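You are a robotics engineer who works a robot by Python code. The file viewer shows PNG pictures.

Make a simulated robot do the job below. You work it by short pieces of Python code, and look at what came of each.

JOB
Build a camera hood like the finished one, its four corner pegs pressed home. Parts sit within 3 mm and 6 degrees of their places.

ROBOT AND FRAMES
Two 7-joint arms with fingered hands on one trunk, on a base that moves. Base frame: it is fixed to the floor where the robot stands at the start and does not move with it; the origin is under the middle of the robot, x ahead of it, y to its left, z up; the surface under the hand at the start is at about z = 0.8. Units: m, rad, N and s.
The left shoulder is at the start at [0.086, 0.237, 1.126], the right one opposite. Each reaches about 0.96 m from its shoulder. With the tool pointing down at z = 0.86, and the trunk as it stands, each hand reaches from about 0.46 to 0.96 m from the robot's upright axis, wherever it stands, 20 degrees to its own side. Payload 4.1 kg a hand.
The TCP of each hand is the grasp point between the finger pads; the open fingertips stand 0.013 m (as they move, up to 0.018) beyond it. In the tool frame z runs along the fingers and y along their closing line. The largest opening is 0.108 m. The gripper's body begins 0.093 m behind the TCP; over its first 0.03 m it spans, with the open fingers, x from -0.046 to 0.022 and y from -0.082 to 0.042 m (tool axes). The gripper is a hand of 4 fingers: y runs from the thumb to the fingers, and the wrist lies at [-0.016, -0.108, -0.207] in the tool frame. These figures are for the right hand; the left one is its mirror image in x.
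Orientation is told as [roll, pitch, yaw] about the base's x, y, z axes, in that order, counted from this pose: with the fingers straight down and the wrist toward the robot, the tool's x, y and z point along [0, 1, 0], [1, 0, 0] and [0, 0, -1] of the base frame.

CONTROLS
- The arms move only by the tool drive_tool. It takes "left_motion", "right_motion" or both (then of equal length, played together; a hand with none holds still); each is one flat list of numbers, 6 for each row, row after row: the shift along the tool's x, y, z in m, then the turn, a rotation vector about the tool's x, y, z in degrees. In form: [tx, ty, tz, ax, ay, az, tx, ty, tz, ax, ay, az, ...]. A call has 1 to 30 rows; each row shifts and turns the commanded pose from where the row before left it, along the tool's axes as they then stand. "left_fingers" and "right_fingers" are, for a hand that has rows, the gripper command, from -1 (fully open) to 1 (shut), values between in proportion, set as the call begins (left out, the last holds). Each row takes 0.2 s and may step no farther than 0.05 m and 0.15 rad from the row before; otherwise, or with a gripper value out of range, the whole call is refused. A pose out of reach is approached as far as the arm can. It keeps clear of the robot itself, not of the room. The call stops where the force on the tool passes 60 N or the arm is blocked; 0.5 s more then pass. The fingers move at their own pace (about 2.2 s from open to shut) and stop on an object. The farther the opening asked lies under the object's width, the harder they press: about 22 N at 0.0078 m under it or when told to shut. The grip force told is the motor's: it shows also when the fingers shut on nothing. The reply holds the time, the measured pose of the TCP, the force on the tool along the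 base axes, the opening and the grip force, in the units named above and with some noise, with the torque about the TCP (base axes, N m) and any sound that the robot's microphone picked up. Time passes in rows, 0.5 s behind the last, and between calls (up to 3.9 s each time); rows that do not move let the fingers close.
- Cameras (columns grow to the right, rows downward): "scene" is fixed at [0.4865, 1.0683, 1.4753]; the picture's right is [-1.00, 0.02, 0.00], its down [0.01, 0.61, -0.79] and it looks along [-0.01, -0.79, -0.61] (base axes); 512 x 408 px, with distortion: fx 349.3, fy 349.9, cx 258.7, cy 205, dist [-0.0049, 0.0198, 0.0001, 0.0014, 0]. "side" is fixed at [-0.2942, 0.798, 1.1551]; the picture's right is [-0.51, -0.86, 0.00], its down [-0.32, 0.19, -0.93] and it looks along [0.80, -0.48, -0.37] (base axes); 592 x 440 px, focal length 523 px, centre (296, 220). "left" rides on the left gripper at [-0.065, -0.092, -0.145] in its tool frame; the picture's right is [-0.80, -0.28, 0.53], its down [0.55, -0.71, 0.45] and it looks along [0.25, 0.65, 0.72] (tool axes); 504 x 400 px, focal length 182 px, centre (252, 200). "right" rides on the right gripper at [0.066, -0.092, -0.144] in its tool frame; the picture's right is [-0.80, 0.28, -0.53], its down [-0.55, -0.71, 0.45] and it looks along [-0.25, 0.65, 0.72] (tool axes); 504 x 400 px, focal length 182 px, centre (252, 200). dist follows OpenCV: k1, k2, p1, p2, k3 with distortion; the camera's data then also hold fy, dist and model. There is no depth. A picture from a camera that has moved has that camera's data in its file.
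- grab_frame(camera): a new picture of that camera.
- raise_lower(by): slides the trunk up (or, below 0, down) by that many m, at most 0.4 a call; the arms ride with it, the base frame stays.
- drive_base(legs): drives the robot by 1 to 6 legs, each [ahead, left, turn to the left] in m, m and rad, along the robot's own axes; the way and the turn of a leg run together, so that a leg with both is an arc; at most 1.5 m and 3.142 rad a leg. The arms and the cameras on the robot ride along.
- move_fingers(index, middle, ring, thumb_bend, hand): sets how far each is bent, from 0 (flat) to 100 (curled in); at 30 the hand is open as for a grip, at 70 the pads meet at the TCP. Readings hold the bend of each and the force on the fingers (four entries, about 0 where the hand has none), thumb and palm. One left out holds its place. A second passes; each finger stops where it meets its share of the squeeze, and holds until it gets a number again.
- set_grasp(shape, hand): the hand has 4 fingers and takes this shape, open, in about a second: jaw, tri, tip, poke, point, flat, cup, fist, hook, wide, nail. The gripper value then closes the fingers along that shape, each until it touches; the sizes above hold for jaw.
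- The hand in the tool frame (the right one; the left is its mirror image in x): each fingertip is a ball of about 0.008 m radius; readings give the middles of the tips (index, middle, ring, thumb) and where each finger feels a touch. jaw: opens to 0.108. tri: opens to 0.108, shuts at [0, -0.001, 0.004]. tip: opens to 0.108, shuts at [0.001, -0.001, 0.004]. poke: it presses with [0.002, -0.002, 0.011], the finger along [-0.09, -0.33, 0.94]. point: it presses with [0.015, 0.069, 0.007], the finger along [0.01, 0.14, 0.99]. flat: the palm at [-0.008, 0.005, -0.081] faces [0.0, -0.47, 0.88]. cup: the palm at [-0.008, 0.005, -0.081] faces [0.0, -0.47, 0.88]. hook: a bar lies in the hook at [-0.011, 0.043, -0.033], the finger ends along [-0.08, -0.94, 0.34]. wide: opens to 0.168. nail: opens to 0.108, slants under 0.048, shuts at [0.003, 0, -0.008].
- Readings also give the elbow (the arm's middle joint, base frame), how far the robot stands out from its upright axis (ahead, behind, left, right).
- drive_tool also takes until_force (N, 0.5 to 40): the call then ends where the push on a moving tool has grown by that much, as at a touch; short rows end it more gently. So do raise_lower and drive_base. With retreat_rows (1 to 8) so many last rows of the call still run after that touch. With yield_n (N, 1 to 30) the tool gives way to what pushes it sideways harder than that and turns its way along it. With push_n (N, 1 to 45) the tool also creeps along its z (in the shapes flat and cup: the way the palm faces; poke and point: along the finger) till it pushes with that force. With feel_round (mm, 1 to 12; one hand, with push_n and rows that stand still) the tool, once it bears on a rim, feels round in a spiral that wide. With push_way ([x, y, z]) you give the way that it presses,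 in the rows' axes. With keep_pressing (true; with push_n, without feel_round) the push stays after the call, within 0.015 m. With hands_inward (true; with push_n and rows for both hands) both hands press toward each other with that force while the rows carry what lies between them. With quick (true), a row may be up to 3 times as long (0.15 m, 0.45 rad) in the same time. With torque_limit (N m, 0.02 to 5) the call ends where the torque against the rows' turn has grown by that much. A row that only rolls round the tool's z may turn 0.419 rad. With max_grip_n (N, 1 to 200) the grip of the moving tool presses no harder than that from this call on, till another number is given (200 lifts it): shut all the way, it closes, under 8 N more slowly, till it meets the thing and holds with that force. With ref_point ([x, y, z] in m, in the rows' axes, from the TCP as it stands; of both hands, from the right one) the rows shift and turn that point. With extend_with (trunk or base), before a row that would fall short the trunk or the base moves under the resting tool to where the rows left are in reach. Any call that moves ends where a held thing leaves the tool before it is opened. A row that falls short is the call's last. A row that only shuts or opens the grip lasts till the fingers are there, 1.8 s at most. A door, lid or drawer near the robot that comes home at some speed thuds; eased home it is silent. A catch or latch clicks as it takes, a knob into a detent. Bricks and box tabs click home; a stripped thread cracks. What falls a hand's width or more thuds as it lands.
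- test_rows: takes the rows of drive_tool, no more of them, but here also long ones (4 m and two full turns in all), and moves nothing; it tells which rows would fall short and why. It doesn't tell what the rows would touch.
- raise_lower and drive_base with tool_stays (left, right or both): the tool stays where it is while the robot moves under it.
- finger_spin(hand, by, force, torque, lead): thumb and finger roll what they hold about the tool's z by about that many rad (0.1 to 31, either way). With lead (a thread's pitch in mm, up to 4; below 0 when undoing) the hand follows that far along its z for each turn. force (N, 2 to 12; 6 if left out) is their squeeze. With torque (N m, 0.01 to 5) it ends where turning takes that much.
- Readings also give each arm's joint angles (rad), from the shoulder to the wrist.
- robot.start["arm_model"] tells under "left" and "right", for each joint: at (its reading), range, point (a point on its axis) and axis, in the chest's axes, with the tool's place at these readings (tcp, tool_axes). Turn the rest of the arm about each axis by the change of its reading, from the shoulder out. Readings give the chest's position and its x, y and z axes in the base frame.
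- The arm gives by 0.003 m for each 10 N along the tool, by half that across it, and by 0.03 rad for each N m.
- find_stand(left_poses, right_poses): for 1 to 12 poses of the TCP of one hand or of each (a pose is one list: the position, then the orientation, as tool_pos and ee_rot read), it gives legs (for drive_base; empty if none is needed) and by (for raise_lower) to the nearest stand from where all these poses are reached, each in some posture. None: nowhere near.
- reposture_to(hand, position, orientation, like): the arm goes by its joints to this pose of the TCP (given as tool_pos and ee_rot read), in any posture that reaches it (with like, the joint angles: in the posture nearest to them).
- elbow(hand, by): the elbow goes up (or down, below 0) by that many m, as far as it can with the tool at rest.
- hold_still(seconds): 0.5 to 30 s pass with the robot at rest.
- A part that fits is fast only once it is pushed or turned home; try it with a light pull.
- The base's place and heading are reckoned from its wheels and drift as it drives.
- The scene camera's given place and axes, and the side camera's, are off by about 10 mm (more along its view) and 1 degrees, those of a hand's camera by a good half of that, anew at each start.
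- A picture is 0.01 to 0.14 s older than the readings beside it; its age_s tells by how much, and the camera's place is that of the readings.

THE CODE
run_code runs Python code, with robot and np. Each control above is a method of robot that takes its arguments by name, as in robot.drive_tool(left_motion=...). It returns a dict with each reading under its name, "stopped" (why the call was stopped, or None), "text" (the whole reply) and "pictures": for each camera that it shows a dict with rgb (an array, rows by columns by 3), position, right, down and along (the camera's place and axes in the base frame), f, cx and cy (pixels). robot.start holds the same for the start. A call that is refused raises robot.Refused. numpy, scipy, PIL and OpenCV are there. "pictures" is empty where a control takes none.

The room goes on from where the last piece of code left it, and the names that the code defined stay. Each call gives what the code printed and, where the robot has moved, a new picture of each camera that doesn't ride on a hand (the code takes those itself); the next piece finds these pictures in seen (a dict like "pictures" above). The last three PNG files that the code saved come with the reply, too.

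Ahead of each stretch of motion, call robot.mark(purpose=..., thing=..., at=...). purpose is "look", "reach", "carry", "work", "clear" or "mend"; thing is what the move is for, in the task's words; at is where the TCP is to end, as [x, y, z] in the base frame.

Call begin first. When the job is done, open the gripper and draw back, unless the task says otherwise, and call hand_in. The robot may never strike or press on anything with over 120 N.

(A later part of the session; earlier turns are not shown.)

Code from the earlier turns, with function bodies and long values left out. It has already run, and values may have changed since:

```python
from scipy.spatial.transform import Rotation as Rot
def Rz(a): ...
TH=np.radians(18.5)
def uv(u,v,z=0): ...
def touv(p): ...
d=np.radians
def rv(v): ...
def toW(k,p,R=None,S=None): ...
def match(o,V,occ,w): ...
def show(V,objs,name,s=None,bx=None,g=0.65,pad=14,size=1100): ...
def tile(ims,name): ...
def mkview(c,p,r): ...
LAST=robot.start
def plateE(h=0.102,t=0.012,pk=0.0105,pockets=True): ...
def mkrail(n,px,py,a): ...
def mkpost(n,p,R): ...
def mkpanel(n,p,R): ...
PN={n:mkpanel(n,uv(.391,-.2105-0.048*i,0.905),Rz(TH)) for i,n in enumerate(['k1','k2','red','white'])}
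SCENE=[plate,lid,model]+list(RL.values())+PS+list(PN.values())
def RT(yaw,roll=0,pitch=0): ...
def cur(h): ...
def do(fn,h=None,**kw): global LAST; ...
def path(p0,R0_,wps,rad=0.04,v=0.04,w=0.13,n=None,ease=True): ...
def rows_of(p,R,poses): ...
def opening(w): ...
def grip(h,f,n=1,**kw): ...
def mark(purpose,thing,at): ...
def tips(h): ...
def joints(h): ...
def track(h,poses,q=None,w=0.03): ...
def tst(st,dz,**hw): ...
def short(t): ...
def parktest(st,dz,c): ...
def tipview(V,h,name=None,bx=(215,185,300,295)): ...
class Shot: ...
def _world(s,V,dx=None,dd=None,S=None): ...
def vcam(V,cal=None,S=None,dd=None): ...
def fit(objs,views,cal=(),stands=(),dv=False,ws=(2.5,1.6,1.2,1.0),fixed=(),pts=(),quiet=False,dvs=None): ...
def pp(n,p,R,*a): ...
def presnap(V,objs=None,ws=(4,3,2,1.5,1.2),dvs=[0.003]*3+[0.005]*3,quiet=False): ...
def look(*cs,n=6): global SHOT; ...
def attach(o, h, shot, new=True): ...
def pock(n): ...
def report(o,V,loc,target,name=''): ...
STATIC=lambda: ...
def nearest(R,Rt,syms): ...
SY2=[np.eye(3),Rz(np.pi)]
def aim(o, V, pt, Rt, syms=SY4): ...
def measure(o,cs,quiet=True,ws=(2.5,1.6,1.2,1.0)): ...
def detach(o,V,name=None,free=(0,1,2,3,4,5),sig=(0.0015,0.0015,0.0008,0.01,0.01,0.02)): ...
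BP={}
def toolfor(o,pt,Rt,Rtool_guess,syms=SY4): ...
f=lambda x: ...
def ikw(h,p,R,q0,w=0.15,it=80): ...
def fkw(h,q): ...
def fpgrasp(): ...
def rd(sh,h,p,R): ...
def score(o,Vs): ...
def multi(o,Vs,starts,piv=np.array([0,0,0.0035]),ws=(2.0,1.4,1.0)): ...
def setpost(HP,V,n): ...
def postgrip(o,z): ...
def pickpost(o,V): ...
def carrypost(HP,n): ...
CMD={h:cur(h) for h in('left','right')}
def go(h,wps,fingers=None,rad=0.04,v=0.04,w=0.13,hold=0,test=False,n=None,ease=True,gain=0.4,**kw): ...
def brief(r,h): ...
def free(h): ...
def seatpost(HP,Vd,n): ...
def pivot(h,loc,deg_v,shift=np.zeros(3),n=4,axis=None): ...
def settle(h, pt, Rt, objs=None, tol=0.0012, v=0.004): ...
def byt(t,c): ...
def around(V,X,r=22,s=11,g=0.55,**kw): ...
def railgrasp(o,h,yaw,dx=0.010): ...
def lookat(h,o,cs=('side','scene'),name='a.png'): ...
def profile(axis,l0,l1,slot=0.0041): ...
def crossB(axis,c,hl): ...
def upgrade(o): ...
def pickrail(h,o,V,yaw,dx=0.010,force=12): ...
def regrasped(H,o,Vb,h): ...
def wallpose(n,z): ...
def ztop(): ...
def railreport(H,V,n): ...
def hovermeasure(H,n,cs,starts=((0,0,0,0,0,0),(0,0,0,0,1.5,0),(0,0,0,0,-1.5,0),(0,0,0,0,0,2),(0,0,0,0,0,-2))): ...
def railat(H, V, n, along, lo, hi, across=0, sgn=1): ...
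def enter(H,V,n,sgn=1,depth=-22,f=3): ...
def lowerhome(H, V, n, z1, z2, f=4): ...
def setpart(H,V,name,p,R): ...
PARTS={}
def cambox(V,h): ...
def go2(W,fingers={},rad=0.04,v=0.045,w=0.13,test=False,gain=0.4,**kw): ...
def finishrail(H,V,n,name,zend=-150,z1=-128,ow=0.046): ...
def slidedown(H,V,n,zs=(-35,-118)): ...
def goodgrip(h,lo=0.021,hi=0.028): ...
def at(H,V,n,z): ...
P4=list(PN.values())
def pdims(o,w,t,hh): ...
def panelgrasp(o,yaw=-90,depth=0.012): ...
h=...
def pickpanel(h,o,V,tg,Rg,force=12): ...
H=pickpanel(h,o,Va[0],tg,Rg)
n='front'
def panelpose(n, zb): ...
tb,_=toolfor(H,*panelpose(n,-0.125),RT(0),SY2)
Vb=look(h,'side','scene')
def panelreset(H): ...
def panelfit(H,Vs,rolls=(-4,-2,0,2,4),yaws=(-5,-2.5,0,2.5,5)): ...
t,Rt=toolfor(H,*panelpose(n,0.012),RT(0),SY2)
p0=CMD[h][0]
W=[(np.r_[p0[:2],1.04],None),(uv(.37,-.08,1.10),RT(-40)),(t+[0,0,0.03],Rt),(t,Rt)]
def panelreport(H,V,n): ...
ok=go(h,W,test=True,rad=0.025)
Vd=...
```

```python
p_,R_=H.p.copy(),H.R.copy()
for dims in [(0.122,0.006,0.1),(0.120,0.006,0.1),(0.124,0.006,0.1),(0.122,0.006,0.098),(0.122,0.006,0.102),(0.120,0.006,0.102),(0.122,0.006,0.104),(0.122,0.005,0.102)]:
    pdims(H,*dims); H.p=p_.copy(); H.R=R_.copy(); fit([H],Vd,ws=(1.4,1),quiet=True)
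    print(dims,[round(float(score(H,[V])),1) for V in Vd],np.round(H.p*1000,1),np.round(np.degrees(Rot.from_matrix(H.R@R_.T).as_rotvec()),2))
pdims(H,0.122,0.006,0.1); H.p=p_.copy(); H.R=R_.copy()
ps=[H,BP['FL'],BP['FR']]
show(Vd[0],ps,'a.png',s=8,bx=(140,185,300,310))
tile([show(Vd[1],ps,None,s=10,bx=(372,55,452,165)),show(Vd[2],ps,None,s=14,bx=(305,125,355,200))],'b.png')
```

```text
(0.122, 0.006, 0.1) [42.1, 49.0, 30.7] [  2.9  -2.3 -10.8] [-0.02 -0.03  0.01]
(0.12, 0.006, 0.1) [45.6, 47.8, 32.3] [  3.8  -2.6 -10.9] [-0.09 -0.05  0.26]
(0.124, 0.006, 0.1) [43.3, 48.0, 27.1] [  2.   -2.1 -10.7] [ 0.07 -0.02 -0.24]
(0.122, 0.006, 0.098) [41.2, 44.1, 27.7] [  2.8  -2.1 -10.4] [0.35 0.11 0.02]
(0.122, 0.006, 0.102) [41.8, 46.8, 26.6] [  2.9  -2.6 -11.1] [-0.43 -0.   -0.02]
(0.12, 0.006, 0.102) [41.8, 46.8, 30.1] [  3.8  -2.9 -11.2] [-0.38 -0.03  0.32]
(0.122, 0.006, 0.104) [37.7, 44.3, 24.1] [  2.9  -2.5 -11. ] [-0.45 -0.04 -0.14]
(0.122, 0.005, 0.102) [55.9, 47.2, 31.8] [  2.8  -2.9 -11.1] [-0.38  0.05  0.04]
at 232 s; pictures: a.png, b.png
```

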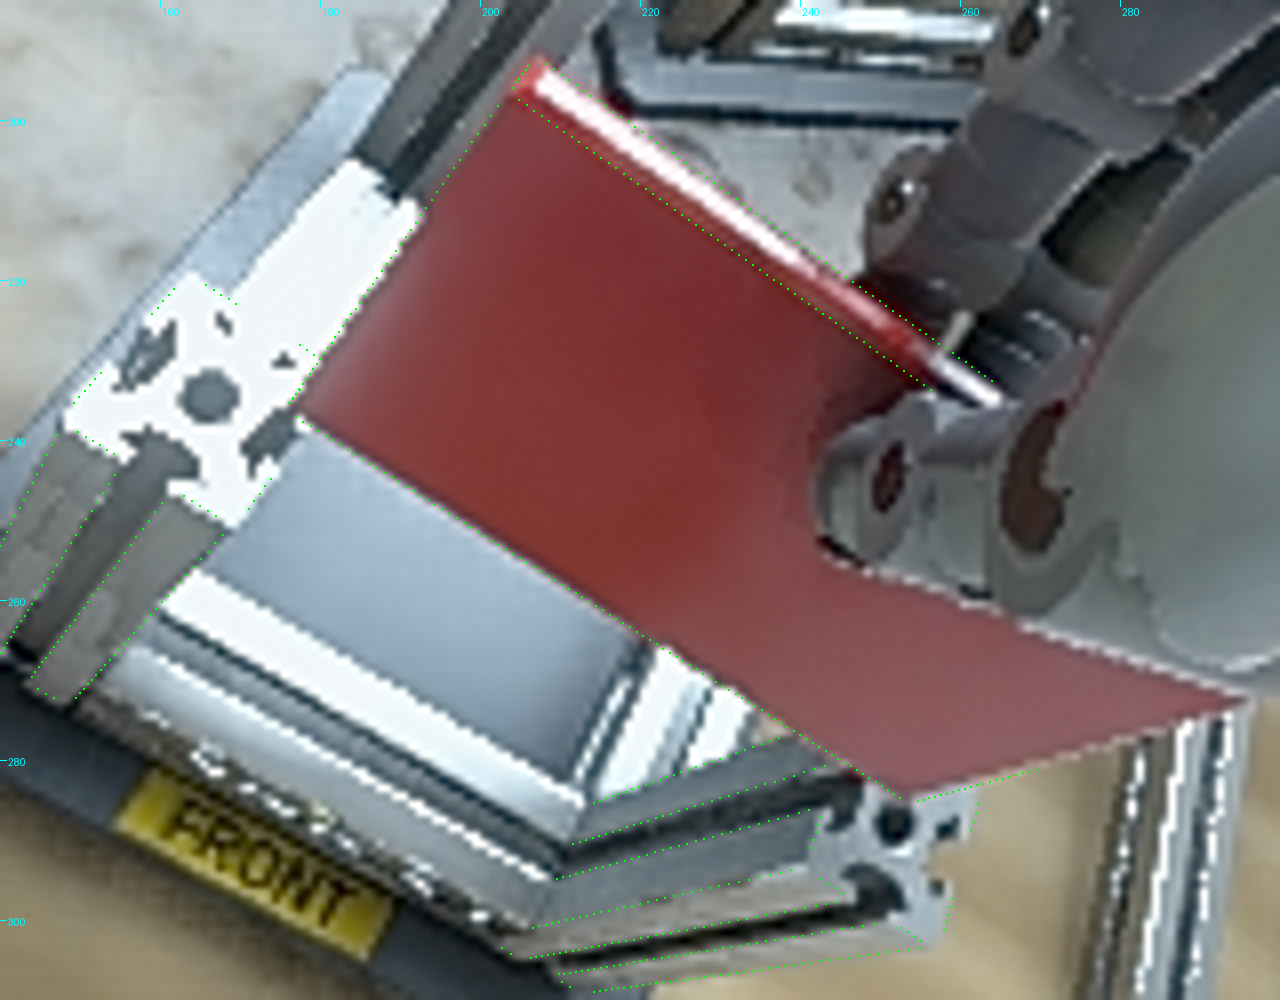

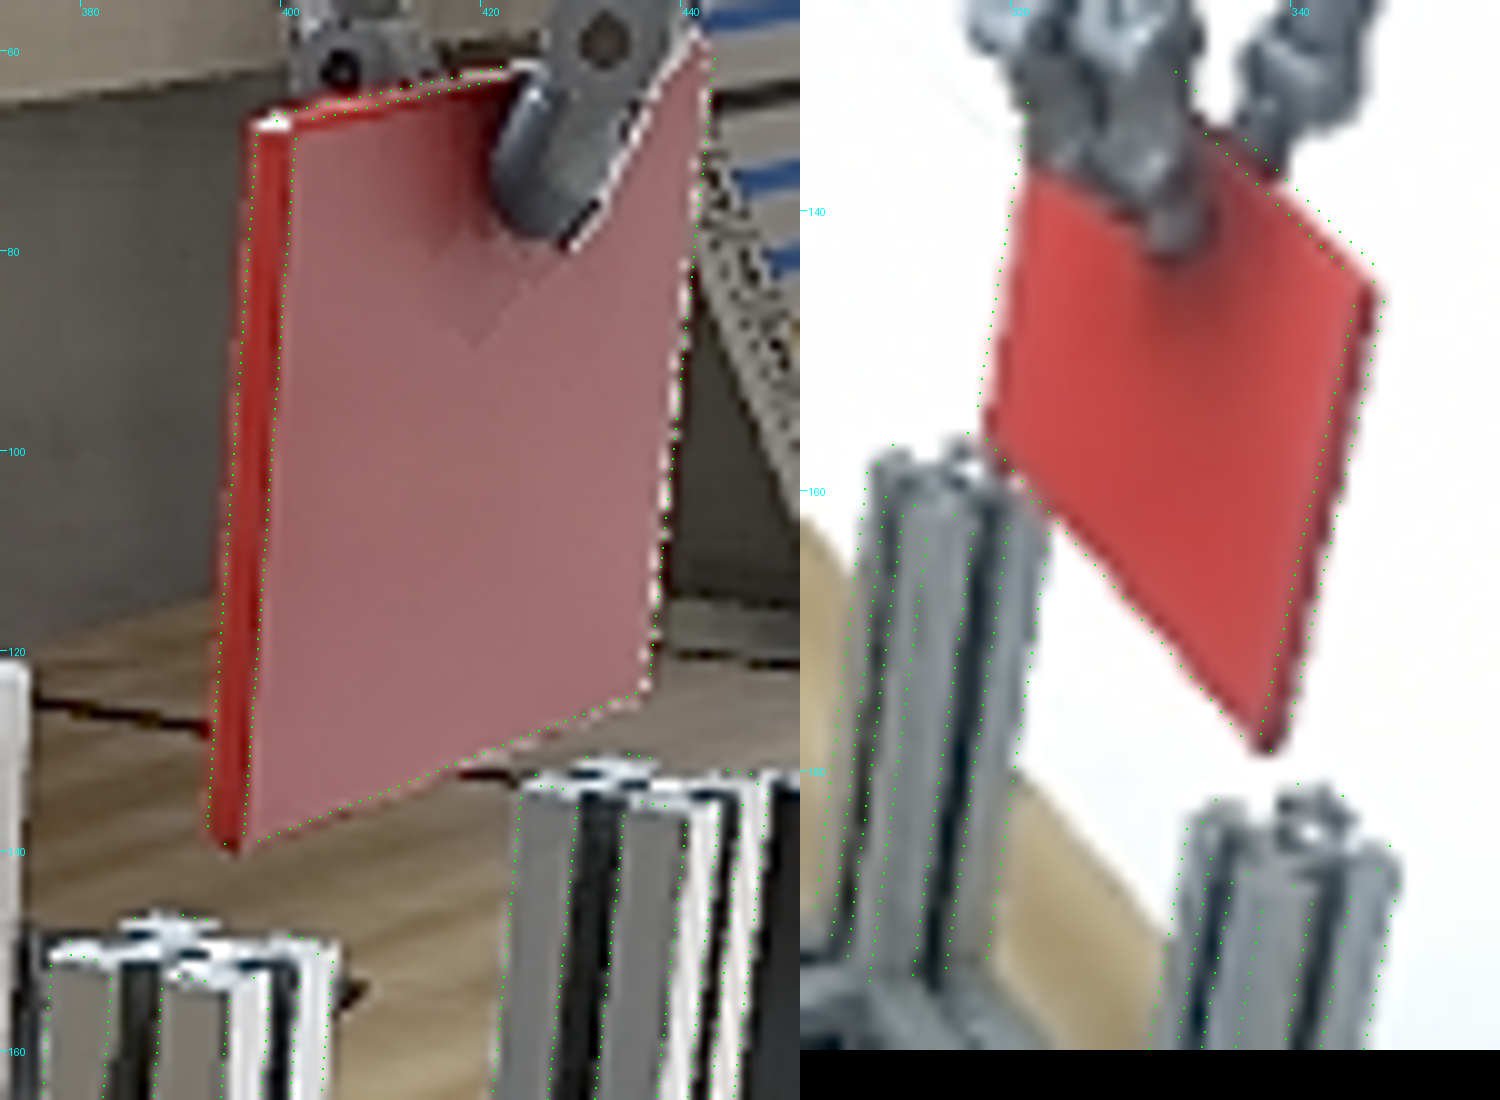

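```python
def panelat(H,V,n,along,lo,hi,across=0,sgn=1,roll=0):
    # bottom corners lo, hi in mm over the post tops; the high end is on the sgn side; along: toward the high end
    c,Rw=wallpose(n,ztop())
    if (Rz(-TH)@Rw)[0,0]+(Rz(-TH)@Rw)[1,0]<0: Rw=Rw@Rz(np.pi)
    c=c+Rw@[sgn*along/1000,across/1000,(lo+hi)/2000]; Q=Rw@rv([0,-sgn*(hi-lo)/122,0])@rv([d(roll),0,0])
    return aim(H,V,c+Q@[0,0,0.1],Q,SY2)
r=go(h,[panelat(H,Vd[0],n,0.7,4,8,sgn=-1)],v=0.003,w=0.02)
Vd=hovermeasure(H,n,(h,'side','scene'),starts=None); panelreport(H,Vd[0],n)
```

```text
t233.2 right uvz [ 349.4  139.5 1059.6] rpy [-1.43 -1.26  4.64] F [-0.2  0.1 -0.6] T [-0.01  0.   -0.02] open 0.0 grip 12.5
   lag [-2.   1.  -0.5] [ 0.11 -0.15  0.16]
rms px 0.39 n 7415
red in hand [  2.7  -2.5 -10.7] sd [0.22 0.24 0.27 3.13 3.82 2.94]
 dl 233.2 right [ 0.4 -1.2 -0.4] [-0.2  1.5 -0.2] sd [0.1 0.1 0.2 0.4 0.6 0.3]
front bottom corners (along,across,up) mm: [-1.9  1.7  6.9] [-1.9  0.3  2.4] top [  1.9   2.5 106.8] [  1.8   1.1 102.3]
at 233 s; pictures: scene, side, a.png, b.png
```

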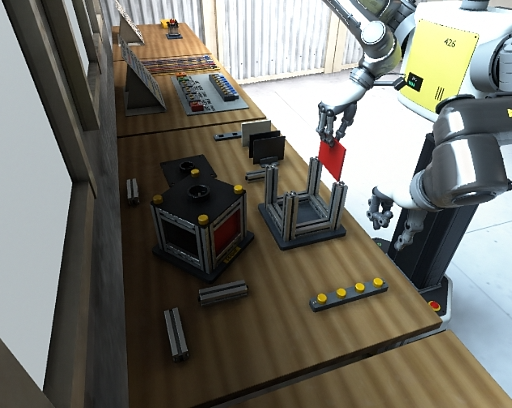

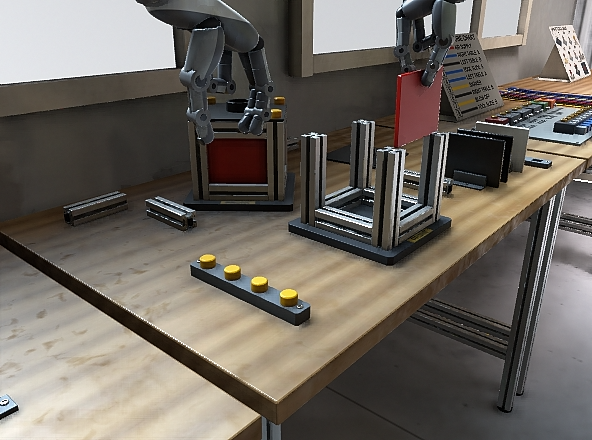

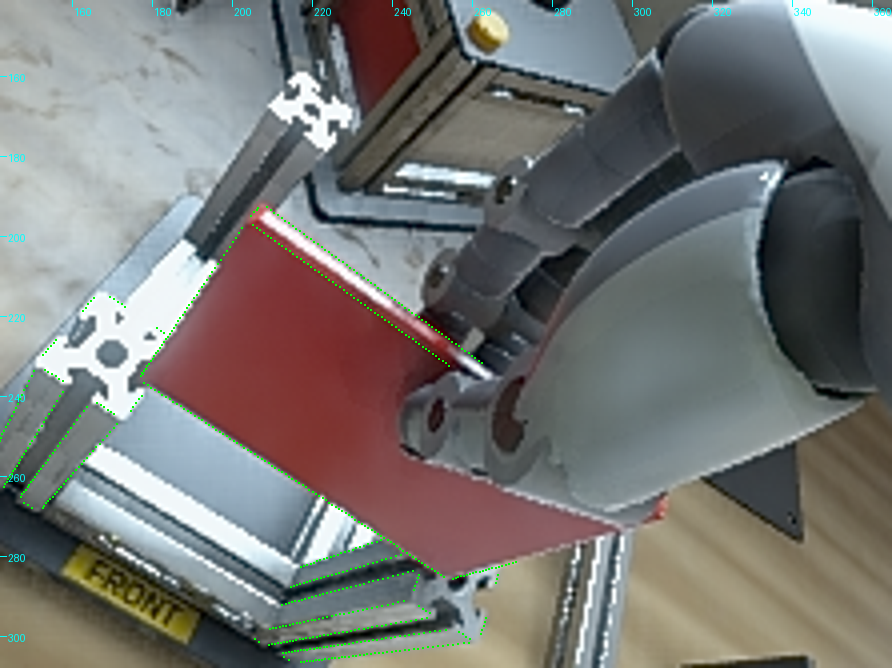

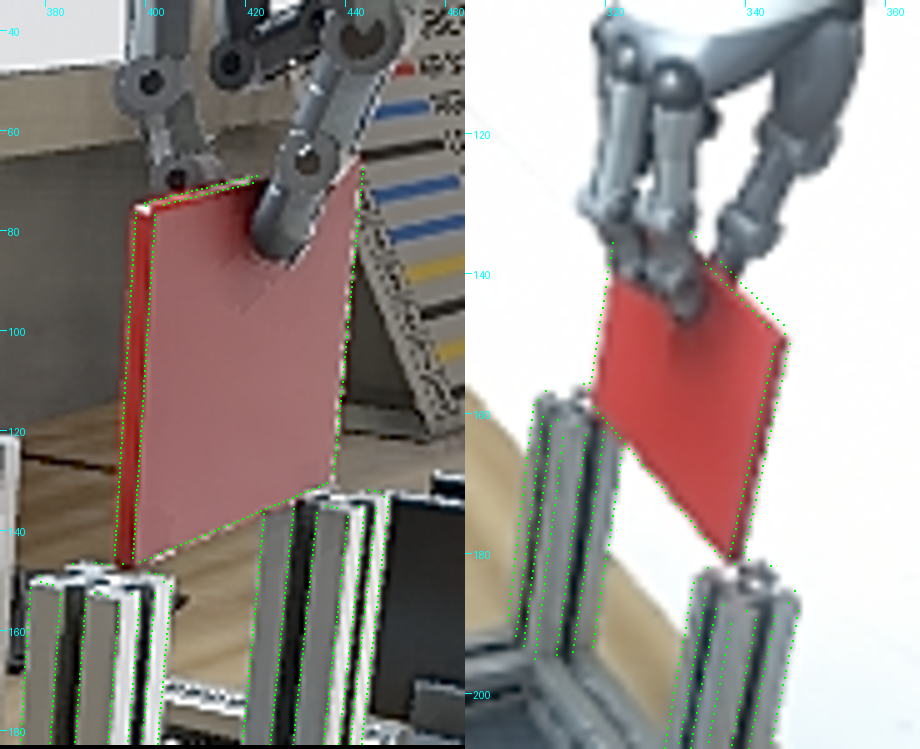

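```python
def relw(h,V,W):
    # waypoints as steps from where the hand stands now
    sh=V['shot']; tr,Rr=toW(sh.stand,*sh.tool[h]); return [(p+CMD[h][0]-tr,R@Rr.T@CMD[h][1]) for p,R in W]
V=Vd[0]
r=go(h,relw(h,V,[panelat(H,V,n,1.7,-1.5,3,across=0.5,sgn=-1,roll=-0.4),panelat(H,V,n,0.3,-2.5,2.2,across=0.0,sgn=-1,roll=-0.4)]),v=0.002,w=0.015,rad=0.0005,until_force=2)
Vd=hovermeasure(H,n,(h,'side','scene'),starts=None); panelreport(H,Vd[0],n); tips(h)
```

```text
t234.7 right uvz [ 350.1  139.7 1052.1] rpy [-1.6  -1.15  5.16] F [ 0.8 -0.2  0.1] T [-0.01 -0.04  0.02] open 0.0 grip 12.2
   lag [-1.6 -1.  -3. ] [-0.03 -0.07 -0.06]
rms px 0.39 n 7402
red in hand [  2.7  -2.6 -10.9] sd [0.22 0.24 0.26 3.15 3.86 2.93]
 dl 234.7 right [0.4 0.6 1.5] [ 1.4  0.9 -0.2] sd [0.1 0.1 0.2 0.4 0.6 0.3]
front bottom corners (along,across,up) mm: [0.5 0.5 1.3] [ 0.4  0.1 -2.8] top [  3.9   1.4 101.3] [ 3.8  1.1 97.1]
[[9.2, 6.8, 4.0], [-8.8, 6.1, 3.6], [-28.3, -5.3, -71.1], [1.7, -10.9, 2.5]] [5.2, 6.1, 0.0, 0.0, 11.3, 0.1] [70.0, 70.0, 100.0, 69.0]
at 235 s; pictures: scene, side, a.png, b.png
```

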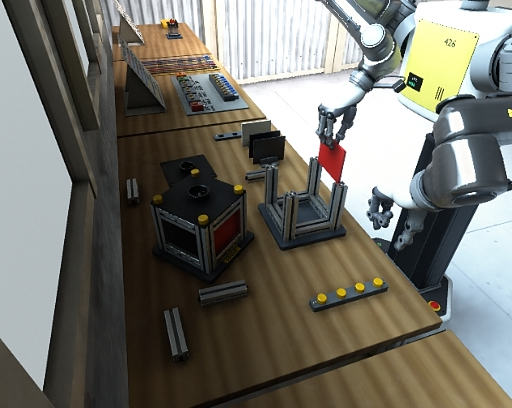

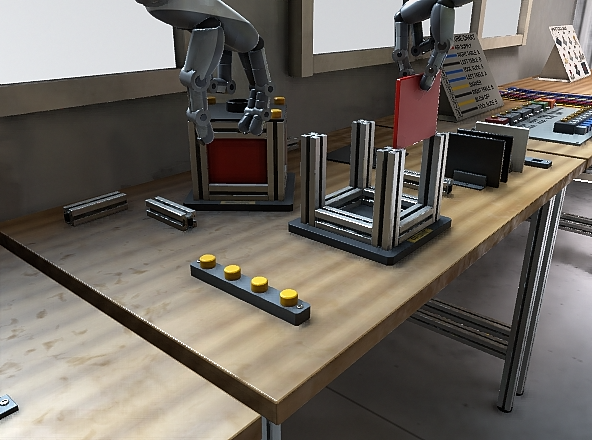

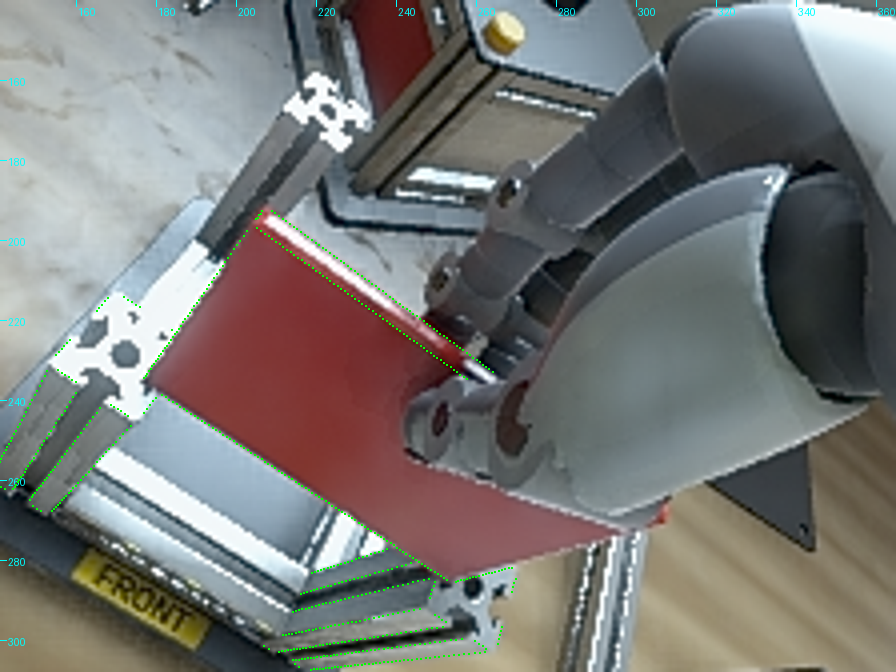

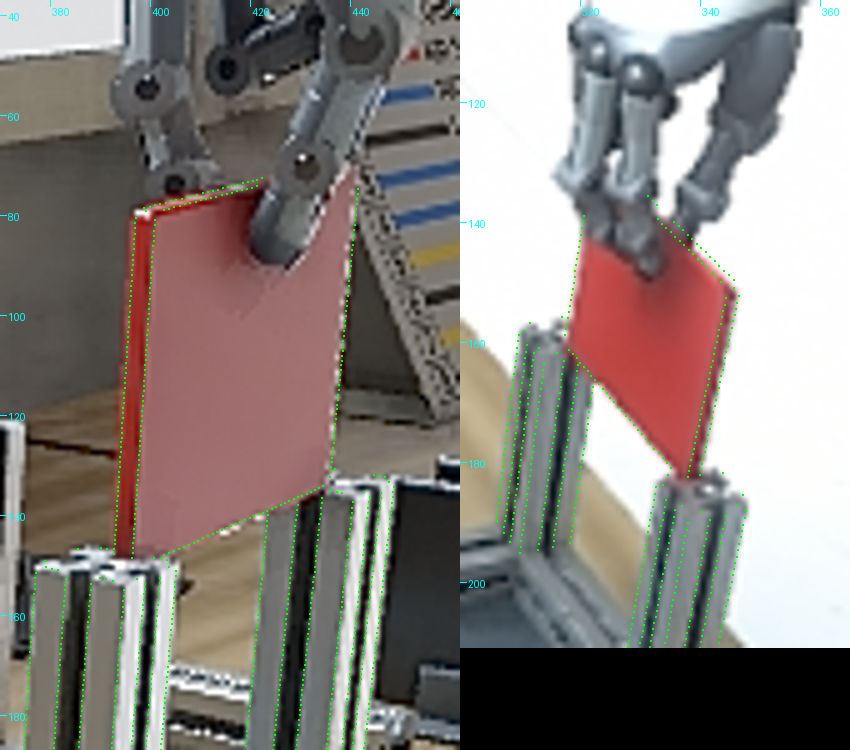

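```python
V=Vd[0]
r=go(h,relw(h,V,[panelat(H,V,n,-0.4,-8,-4,across=0.1,sgn=-1,roll=-0.4),panelat(H,V,n,0,-14,-14,sgn=-1),panelat(H,V,n,0,-24,-24,sgn=-1)]),v=0.003,w=0.015,rad=0.001,until_force=2)
Vd=hovermeasure(H,n,(h,'side','scene'),starts=None); panelreport(H,Vd[0],n); tips(h)
```

```text
t237.2 right uvz [ 353.5  135.8 1030.3] rpy [ 0.17 -0.97  5.44] F [ 1.1  0.1 -1.7] T [-0.   -0.01  0.  ] open 0.0 grip 12.1
   lag [ 1.3 -1.  -0.3] [-0.19 -0.25  0.12]
rms px 0.39 n 7424
red in hand [  2.7  -2.6 -11.1] sd [0.2  0.23 0.26 3.25 4.36 2.84]
 dl 237.2 right [-1.1  0.7  0.1] [2.  0.6 0.9] sd [0.1 0.1 0.2 0.4 0.6 0.3]
front bottom corners (along,across,up) mm: [ -1.3  -0.8 -23.2] [ -1.3  -1.  -24.3] top [-0.4 -0.6 76.8] [-0.4 -0.8 75.7]
[[9.2, 6.8, 4.0], [-8.8, 6.1, 3.6], [-28.3, -5.3, -71.1], [1.7, -10.9, 2.5]] [5.1, 6.0, 0.0, 0.1, 11.2, 0.0] [70.0, 70.0, 100.0, 69.0]
at 237 s; pictures: scene, side, a.png, b.png
```

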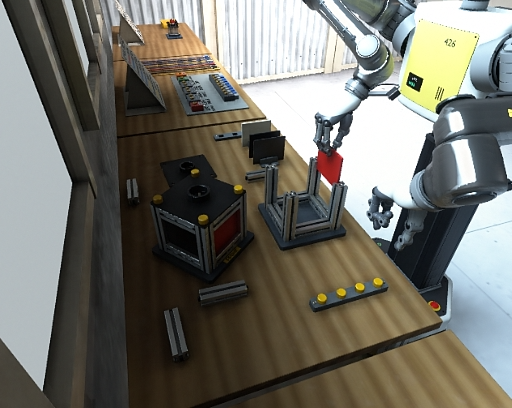

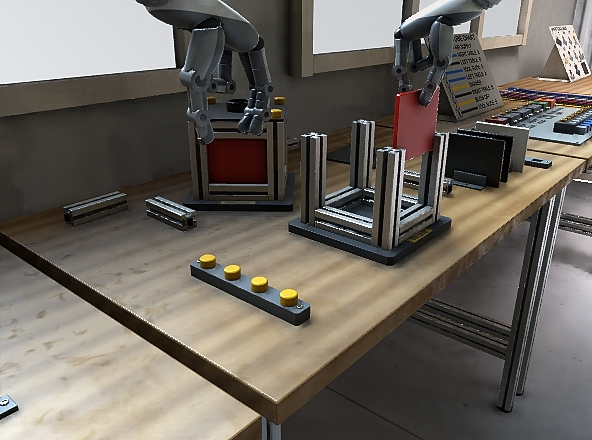

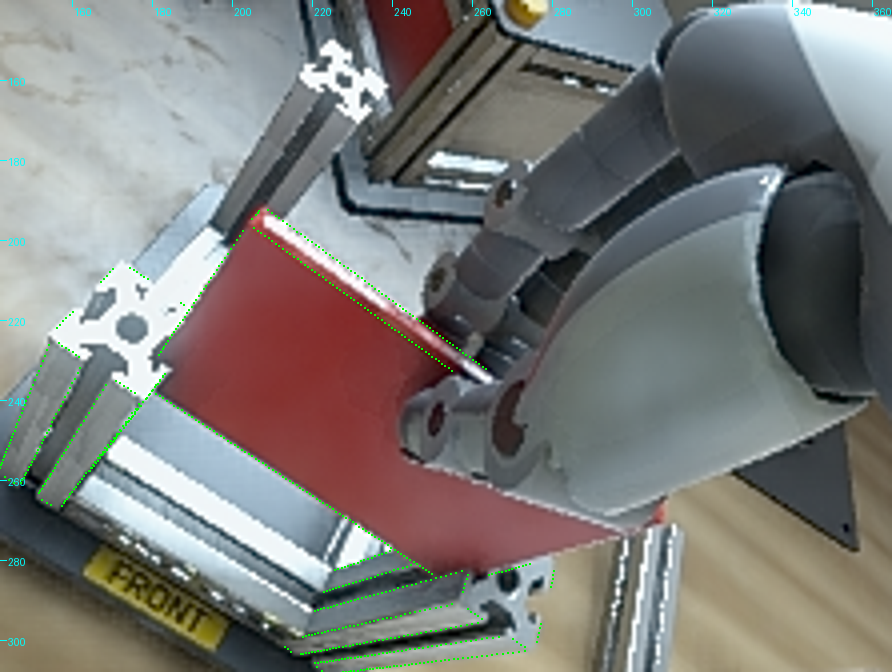

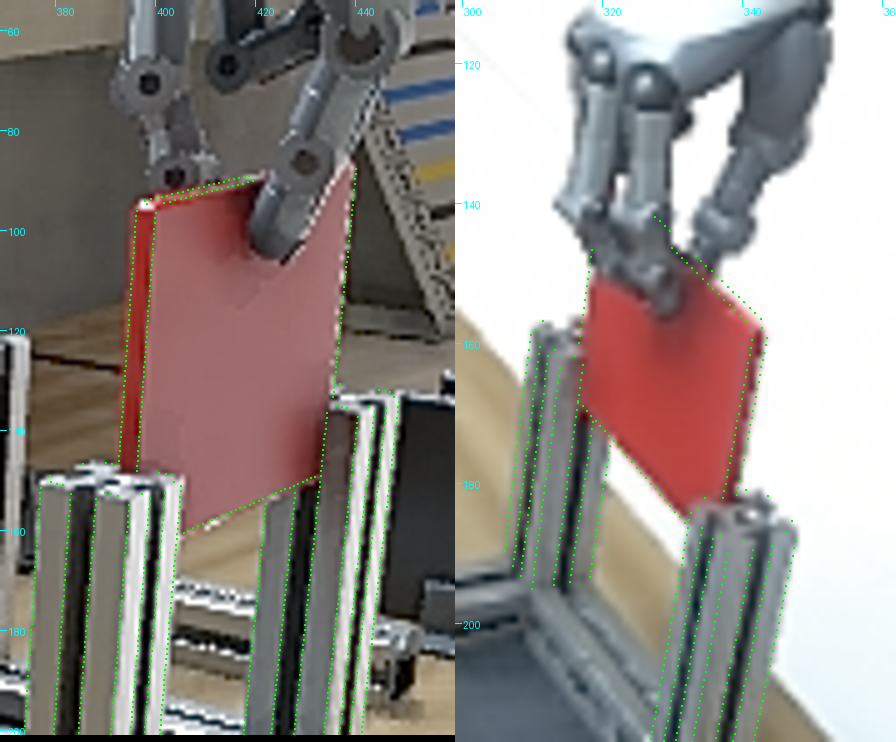

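```python
V=Vd[0]
r=go(h,[panelat(H,V,n,0,z,z) for z in(-36,-112)],v=0.012,rad=0.004,until_force=3); print(r['stopped'])
Vd=hovermeasure(H,n,(h,'side','scene'),starts=None); panelreport(H,Vd[0],n); tips(h)
```

```text
t241.3 right uvz [352.6 136.  942.2] rpy [ 0.63 -1.15  5.44] F [ 0.   0.6 -0.9] T [ 0.03  0.01 -0.02] open 1.7 grip 11.9
   lag [-0.2 -0.3  0.2] [-0.05 -0.22 -0.09]
None
rms px 0.41 n 7306
red in hand [  2.7  -2.7 -11.3] sd [ 1.    0.36  0.35  3.92 12.05  8.42]
 dl 241.3 right [ 0.2  0.7 -1. ] [-0.2  0.6 -1. ] sd [0.1 0.1 0.1 0.3 0.5 0.3]
front bottom corners (along,across,up) mm: [  -0.3   -1.2 -112.8] [  -0.3   -1.1 -112.8] top [ -0.3  -1.  -12.8] [ -0.3  -0.9 -12.8]
[[9.2, 6.8, 4.0], [-10.3, 4.4, 4.6], [-28.3, -5.3, -71.1], [1.7, -10.9, 2.5]] [4.9, 5.7, 0.1, 0.0, 10.9, 0.0] [70.0, 71.0, 100.0, 68.0]
at 241 s; pictures: scene, side, a.png, b.png
```

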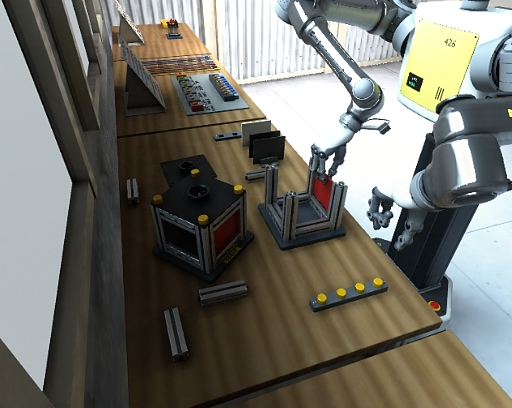

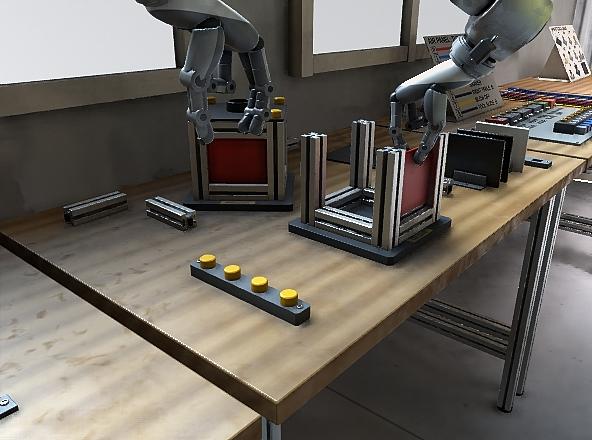

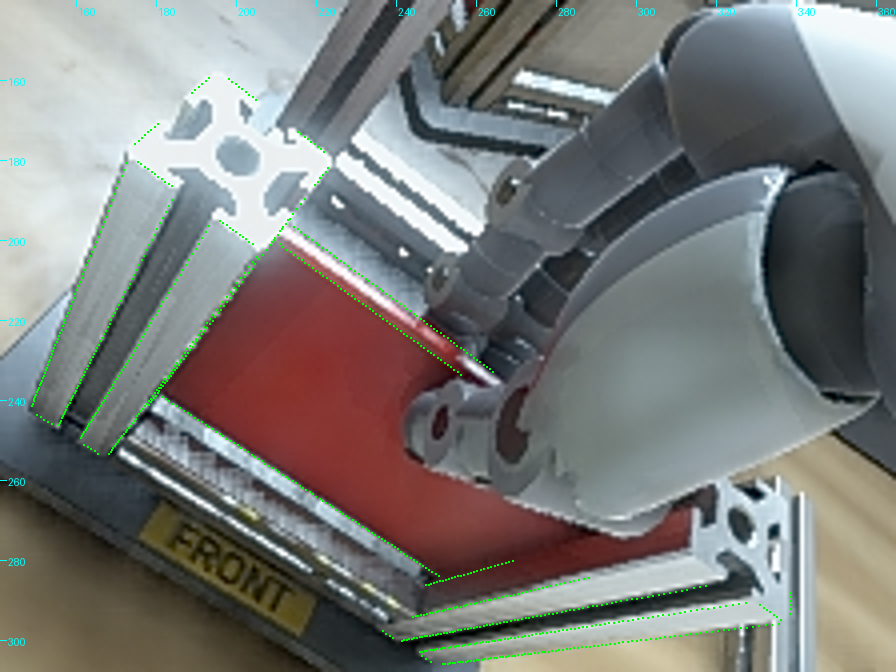

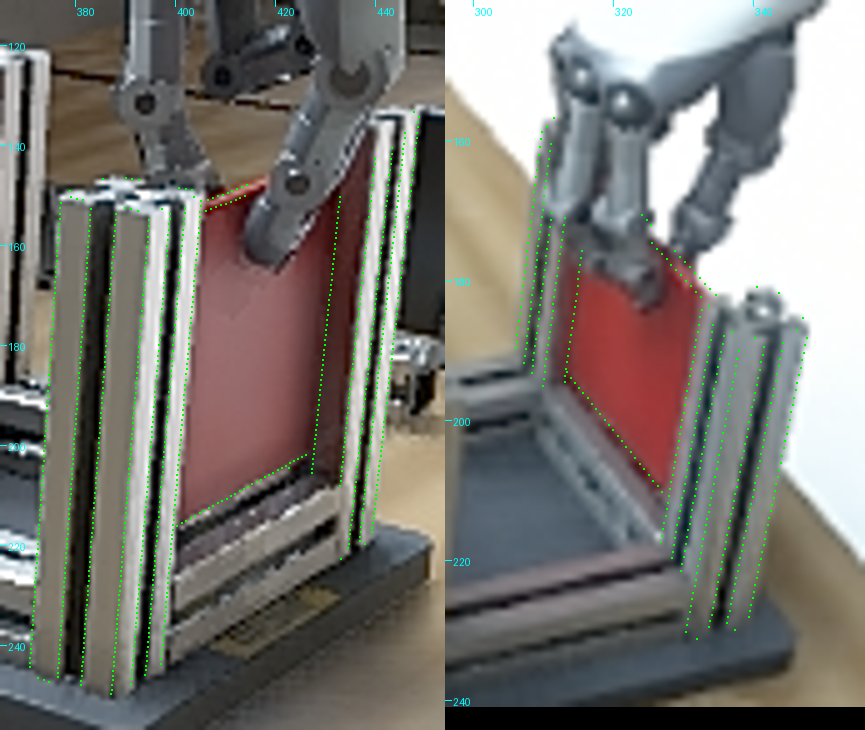

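```python
V=Vd[0]
rb=PARTS['front_b']; fit([rb],Vd,fixed=[x for x in SCENE if x is not rb and not x.hand],ws=(1.4,1)); railreport(rb,V,n)
r=go(h,relw(h,V,[panelat(H,V,n,0,z,z,across=-0.2) for z in(-117,-131)]),v=0.003,rad=0.002,until_force=3); print(r['stopped'])
Vd=hovermeasure(H,n,(h,'side','scene'),starts=None); panelreport(H,Vd[0],n); tips(h)
```

```text
rms px 0.41 n 7168
Rfront_b uvz [348.2 139.5 831.1] rpy [-0.01  0.11 90.41] sd [0.21 0.32 0.25 6.55 7.36 4.29]
front ends (along,across,up) mm: [   0.3    0.5 -149.1] [   0.3    0.4 -149.3] roll -0.0
t243.5 right uvz [351.7 138.1 929.3] rpy [ 0.69 -0.74  5.39] F [ 0.3 -0.3 -0.8] T [ 0.01 -0.01 -0.01] open 2.0 grip 12.1
   > stopped in row 8 (right hand): the force on the tool changed by as much as was asked; the commanded pose now lies on the row's line, as far along as the tool got
   lag [-0.2  1.6  0. ] [-0.01  0.15 -0.05]
stopped in row 8 (right hand): the force on the tool changed by as much as was asked; the commanded pose now lies on the row's line, as far along as the tool got
rms px 0.40 n 7036
red in hand [  2.8  -3.1 -11.8] sd [ 1.    0.47  0.45 38.93 17.33 15.79]
 dl 243.5 right [ 0.1  0.3 -0.1] [0.1 0.2 0.7] sd [0.1 0.1 0.1 0.3 0.5 0.3]
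front bottom corners (along,across,up) mm: [   2.     2.8 -124.5] [   2.     2.8 -123.8] top [  1.4   0.4 -24.5] [  1.4   0.3 -23.8]
[[9.2, 6.8, 4.0], [-10.3, 4.4, 4.6], [-28.3, -5.3, -71.1], [1.7, -10.9, 2.5]] [5.0, 6.1, 0.1, 0.1, 11.1, 0.1] [70.0, 71.0, 100.0, 68.0]
at 243 s; pictures: scene, side, a.png, b.png
```

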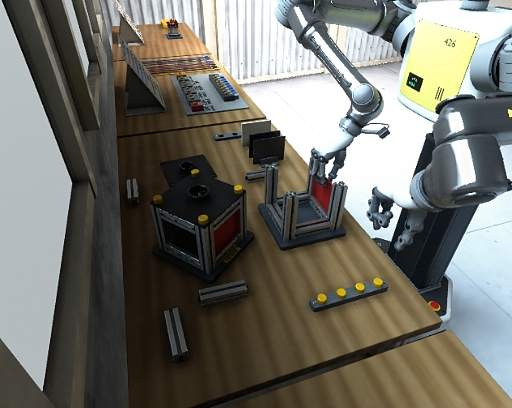

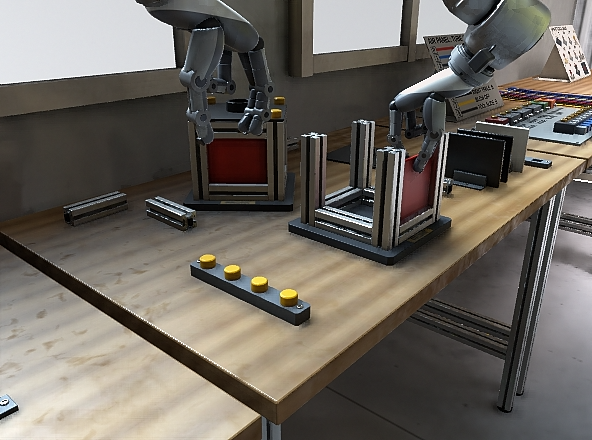

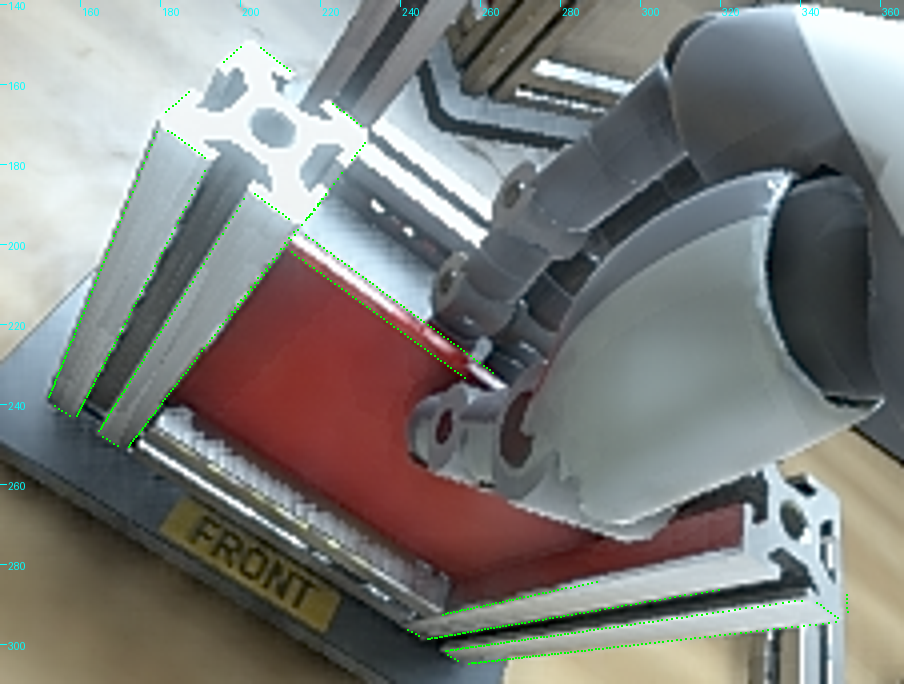

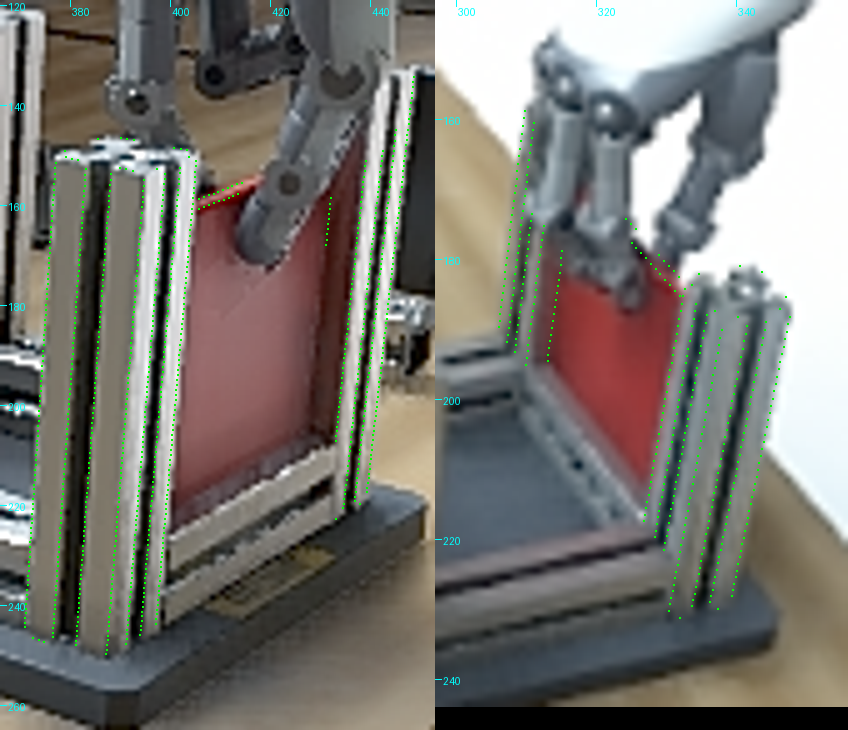

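```python
mark('clear','red panel',CMD[h][0]+[0,0,0.08]); grip(h,opening(0.024)); tips(h)
def setpanel(H,V,n):
    o=setpart(H,V,H.name,*wallpose(n,ztop()-0.025)); PARTS[n+'_p']=o; return o
def topanel(h,o,what,v0=None):
    tg,Rg=panelgrasp(o); p0=CMD[h][0]
    W=[(np.r_[p0[:2],1.02],None),(uv(.39,-.08,1.02),RT(-65 if abs(Rot.from_matrix(CMD[h][1]@RT(0).T).as_rotvec()[2])<0.5 else -90)),(tg+[0,0,0.08],Rg),(tg+[0,0,0.03],Rg)]
    if not go(h,W,test=True,rad=0.03): return
    mark('reach',what,tg); go(h,W,v=0.04,rad=0.03); joints(h)
    Va=look(h,'side','scene'); presnap(Va[0],[x for x in SCENE if x is not o],quiet=True)
    fit([o],Va,dv=True,fixed=[x for x in SCENE if x is not o],ws=(2.5,1.6,1)); show(Va[0],[x for x in P4 if x in SCENE],'a.png',pad=20); return Va
if free(h):
    setpanel(H,Vd[0],n)
    o=PN['k1']; Va=topanel(h,o,'black panel')
```

```text
t245.0 right uvz [351.5 137.8 929.4] rpy [ 0.69 -0.74  5.39] F [ 1.   0.2 -0.1] T [-0.03  0.01 -0.01] open 24.5 grip 0.0
[[9.2, 19.0, 3.4], [-10.6, 19.1, 4.3], [-27.4, -8.4, -60.0], [-0.8, -20.7, 3.2]] [0.0, 0.0, 0.0, 0.1, 0.0, 0.0] [62.0, 61.0, 95.0, 62.0]
t249.3 right uvz [ 392.2 -208.2  926.4] rpy [  0.06   0.11 -89.38] F [ 0.7 -0.   0.7] T [0.   0.   0.03] open 24.6 grip 0.0
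   lag [-1.   0.8  1.5] [ 0.12 -0.06  0.07]
right q [ 1.58   0.923 -1.859  1.873 -1.754  1.627 -0.295] marg [1.39 1.32 0.71 0.64 1.11 0.38 2.71] elbow [ 0.307 -0.371  1.318] chest [-0.1228, 0.0117, 1.2446] [-0.1294, 0.0093, 0.334]
rms px 0.40 n 5914
k1      uvz [ 394.2 -209.4  903.4] rpy [1.47 0.21 0.79] sd [0.27 0.35 0.31 4.62 4.64 7.93]
 dl 249.3 right [-0.7 -0.5 -2.9] [ 0.2 -1.   0.5] sd [0.1 0.2 0.2 1.2 0.9 0.6]
at 249 s; pictures: scene, side, a.png
```

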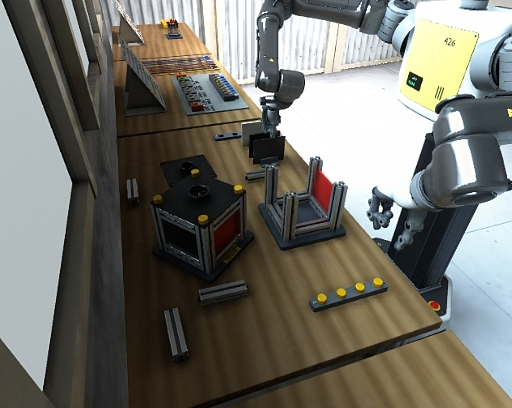

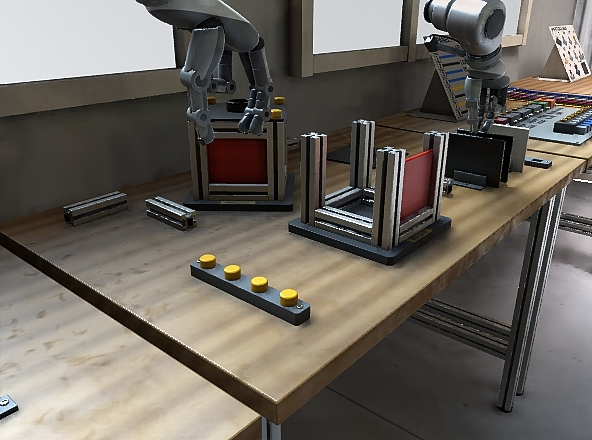

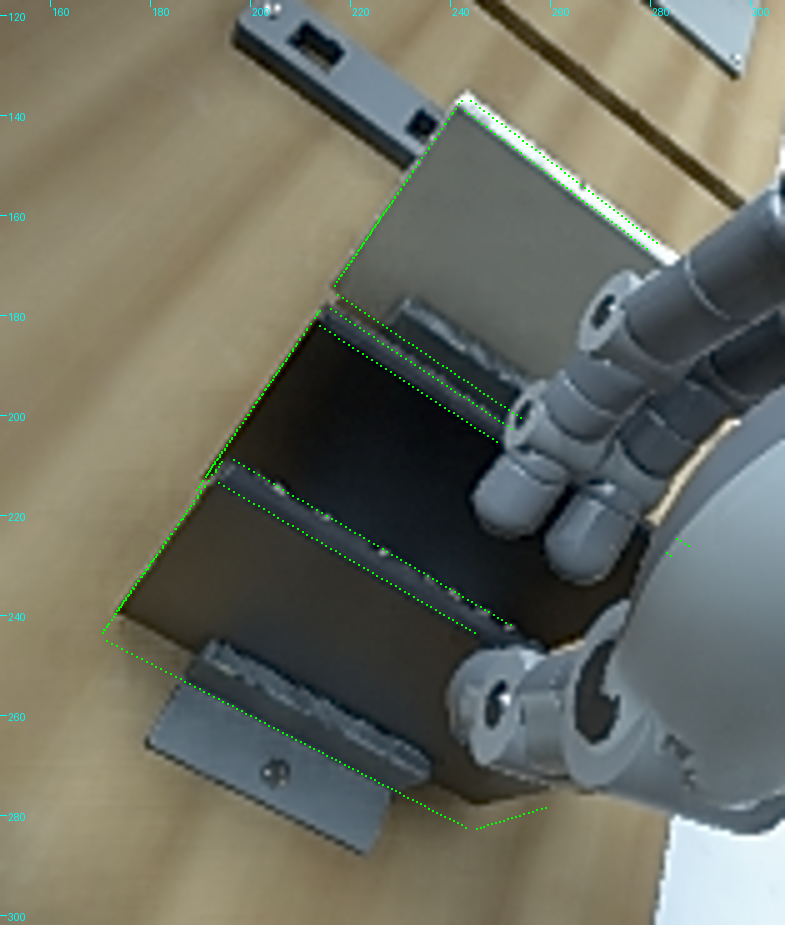

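```python
def rackfit(o,Va):
    p0,R0_=o.p.copy(),Rz(np.arctan2(o.R[1,0],o.R[0,0])); res=[]
    for a in(-5,-3.5,-2,0,2,3.5):
        o.p=p0.copy(); o.R=R0_@rv([d(a),0,0]); o.prior=None
        fit([o],Va,fixed=[x for x in SCENE if x is not o],ws=(2,1.4,1),quiet=True); res.append((score(o,Va),o.p.copy(),o.R.copy()))
    print([round(float(r[0]),1) for r in res]); _,o.p,o.R=max(res,key=lambda r:r[0])
    fit([o],Va,dv=True,fixed=[x for x in SCENE if x is not o],ws=(1.4,1)); print('foot',np.round(touv(o.p+o.R@[0,0,-0.1])*1000,1))
    show(Va[0],[o],'a.png',pad=20)
rackfit(o,Va)
```

```text
[112.9, 113.9, 111.8, 99.2, 103.4, 103.4]
rms px 0.39 n 5926
k1      uvz [ 394.  -208.9  904. ] rpy [-3.03  0.13  0.57] sd [0.27 0.32 0.3  3.95 3.88 4.81]
 dl 249.3 right [-0.7 -0.4 -2.8] [ 0.2 -0.9  0.4] sd [0.1 0.2 0.2 1.2 0.8 0.6]
foot [ 393.9 -214.2  804.2]
at 249 s; pictures: a.png
```

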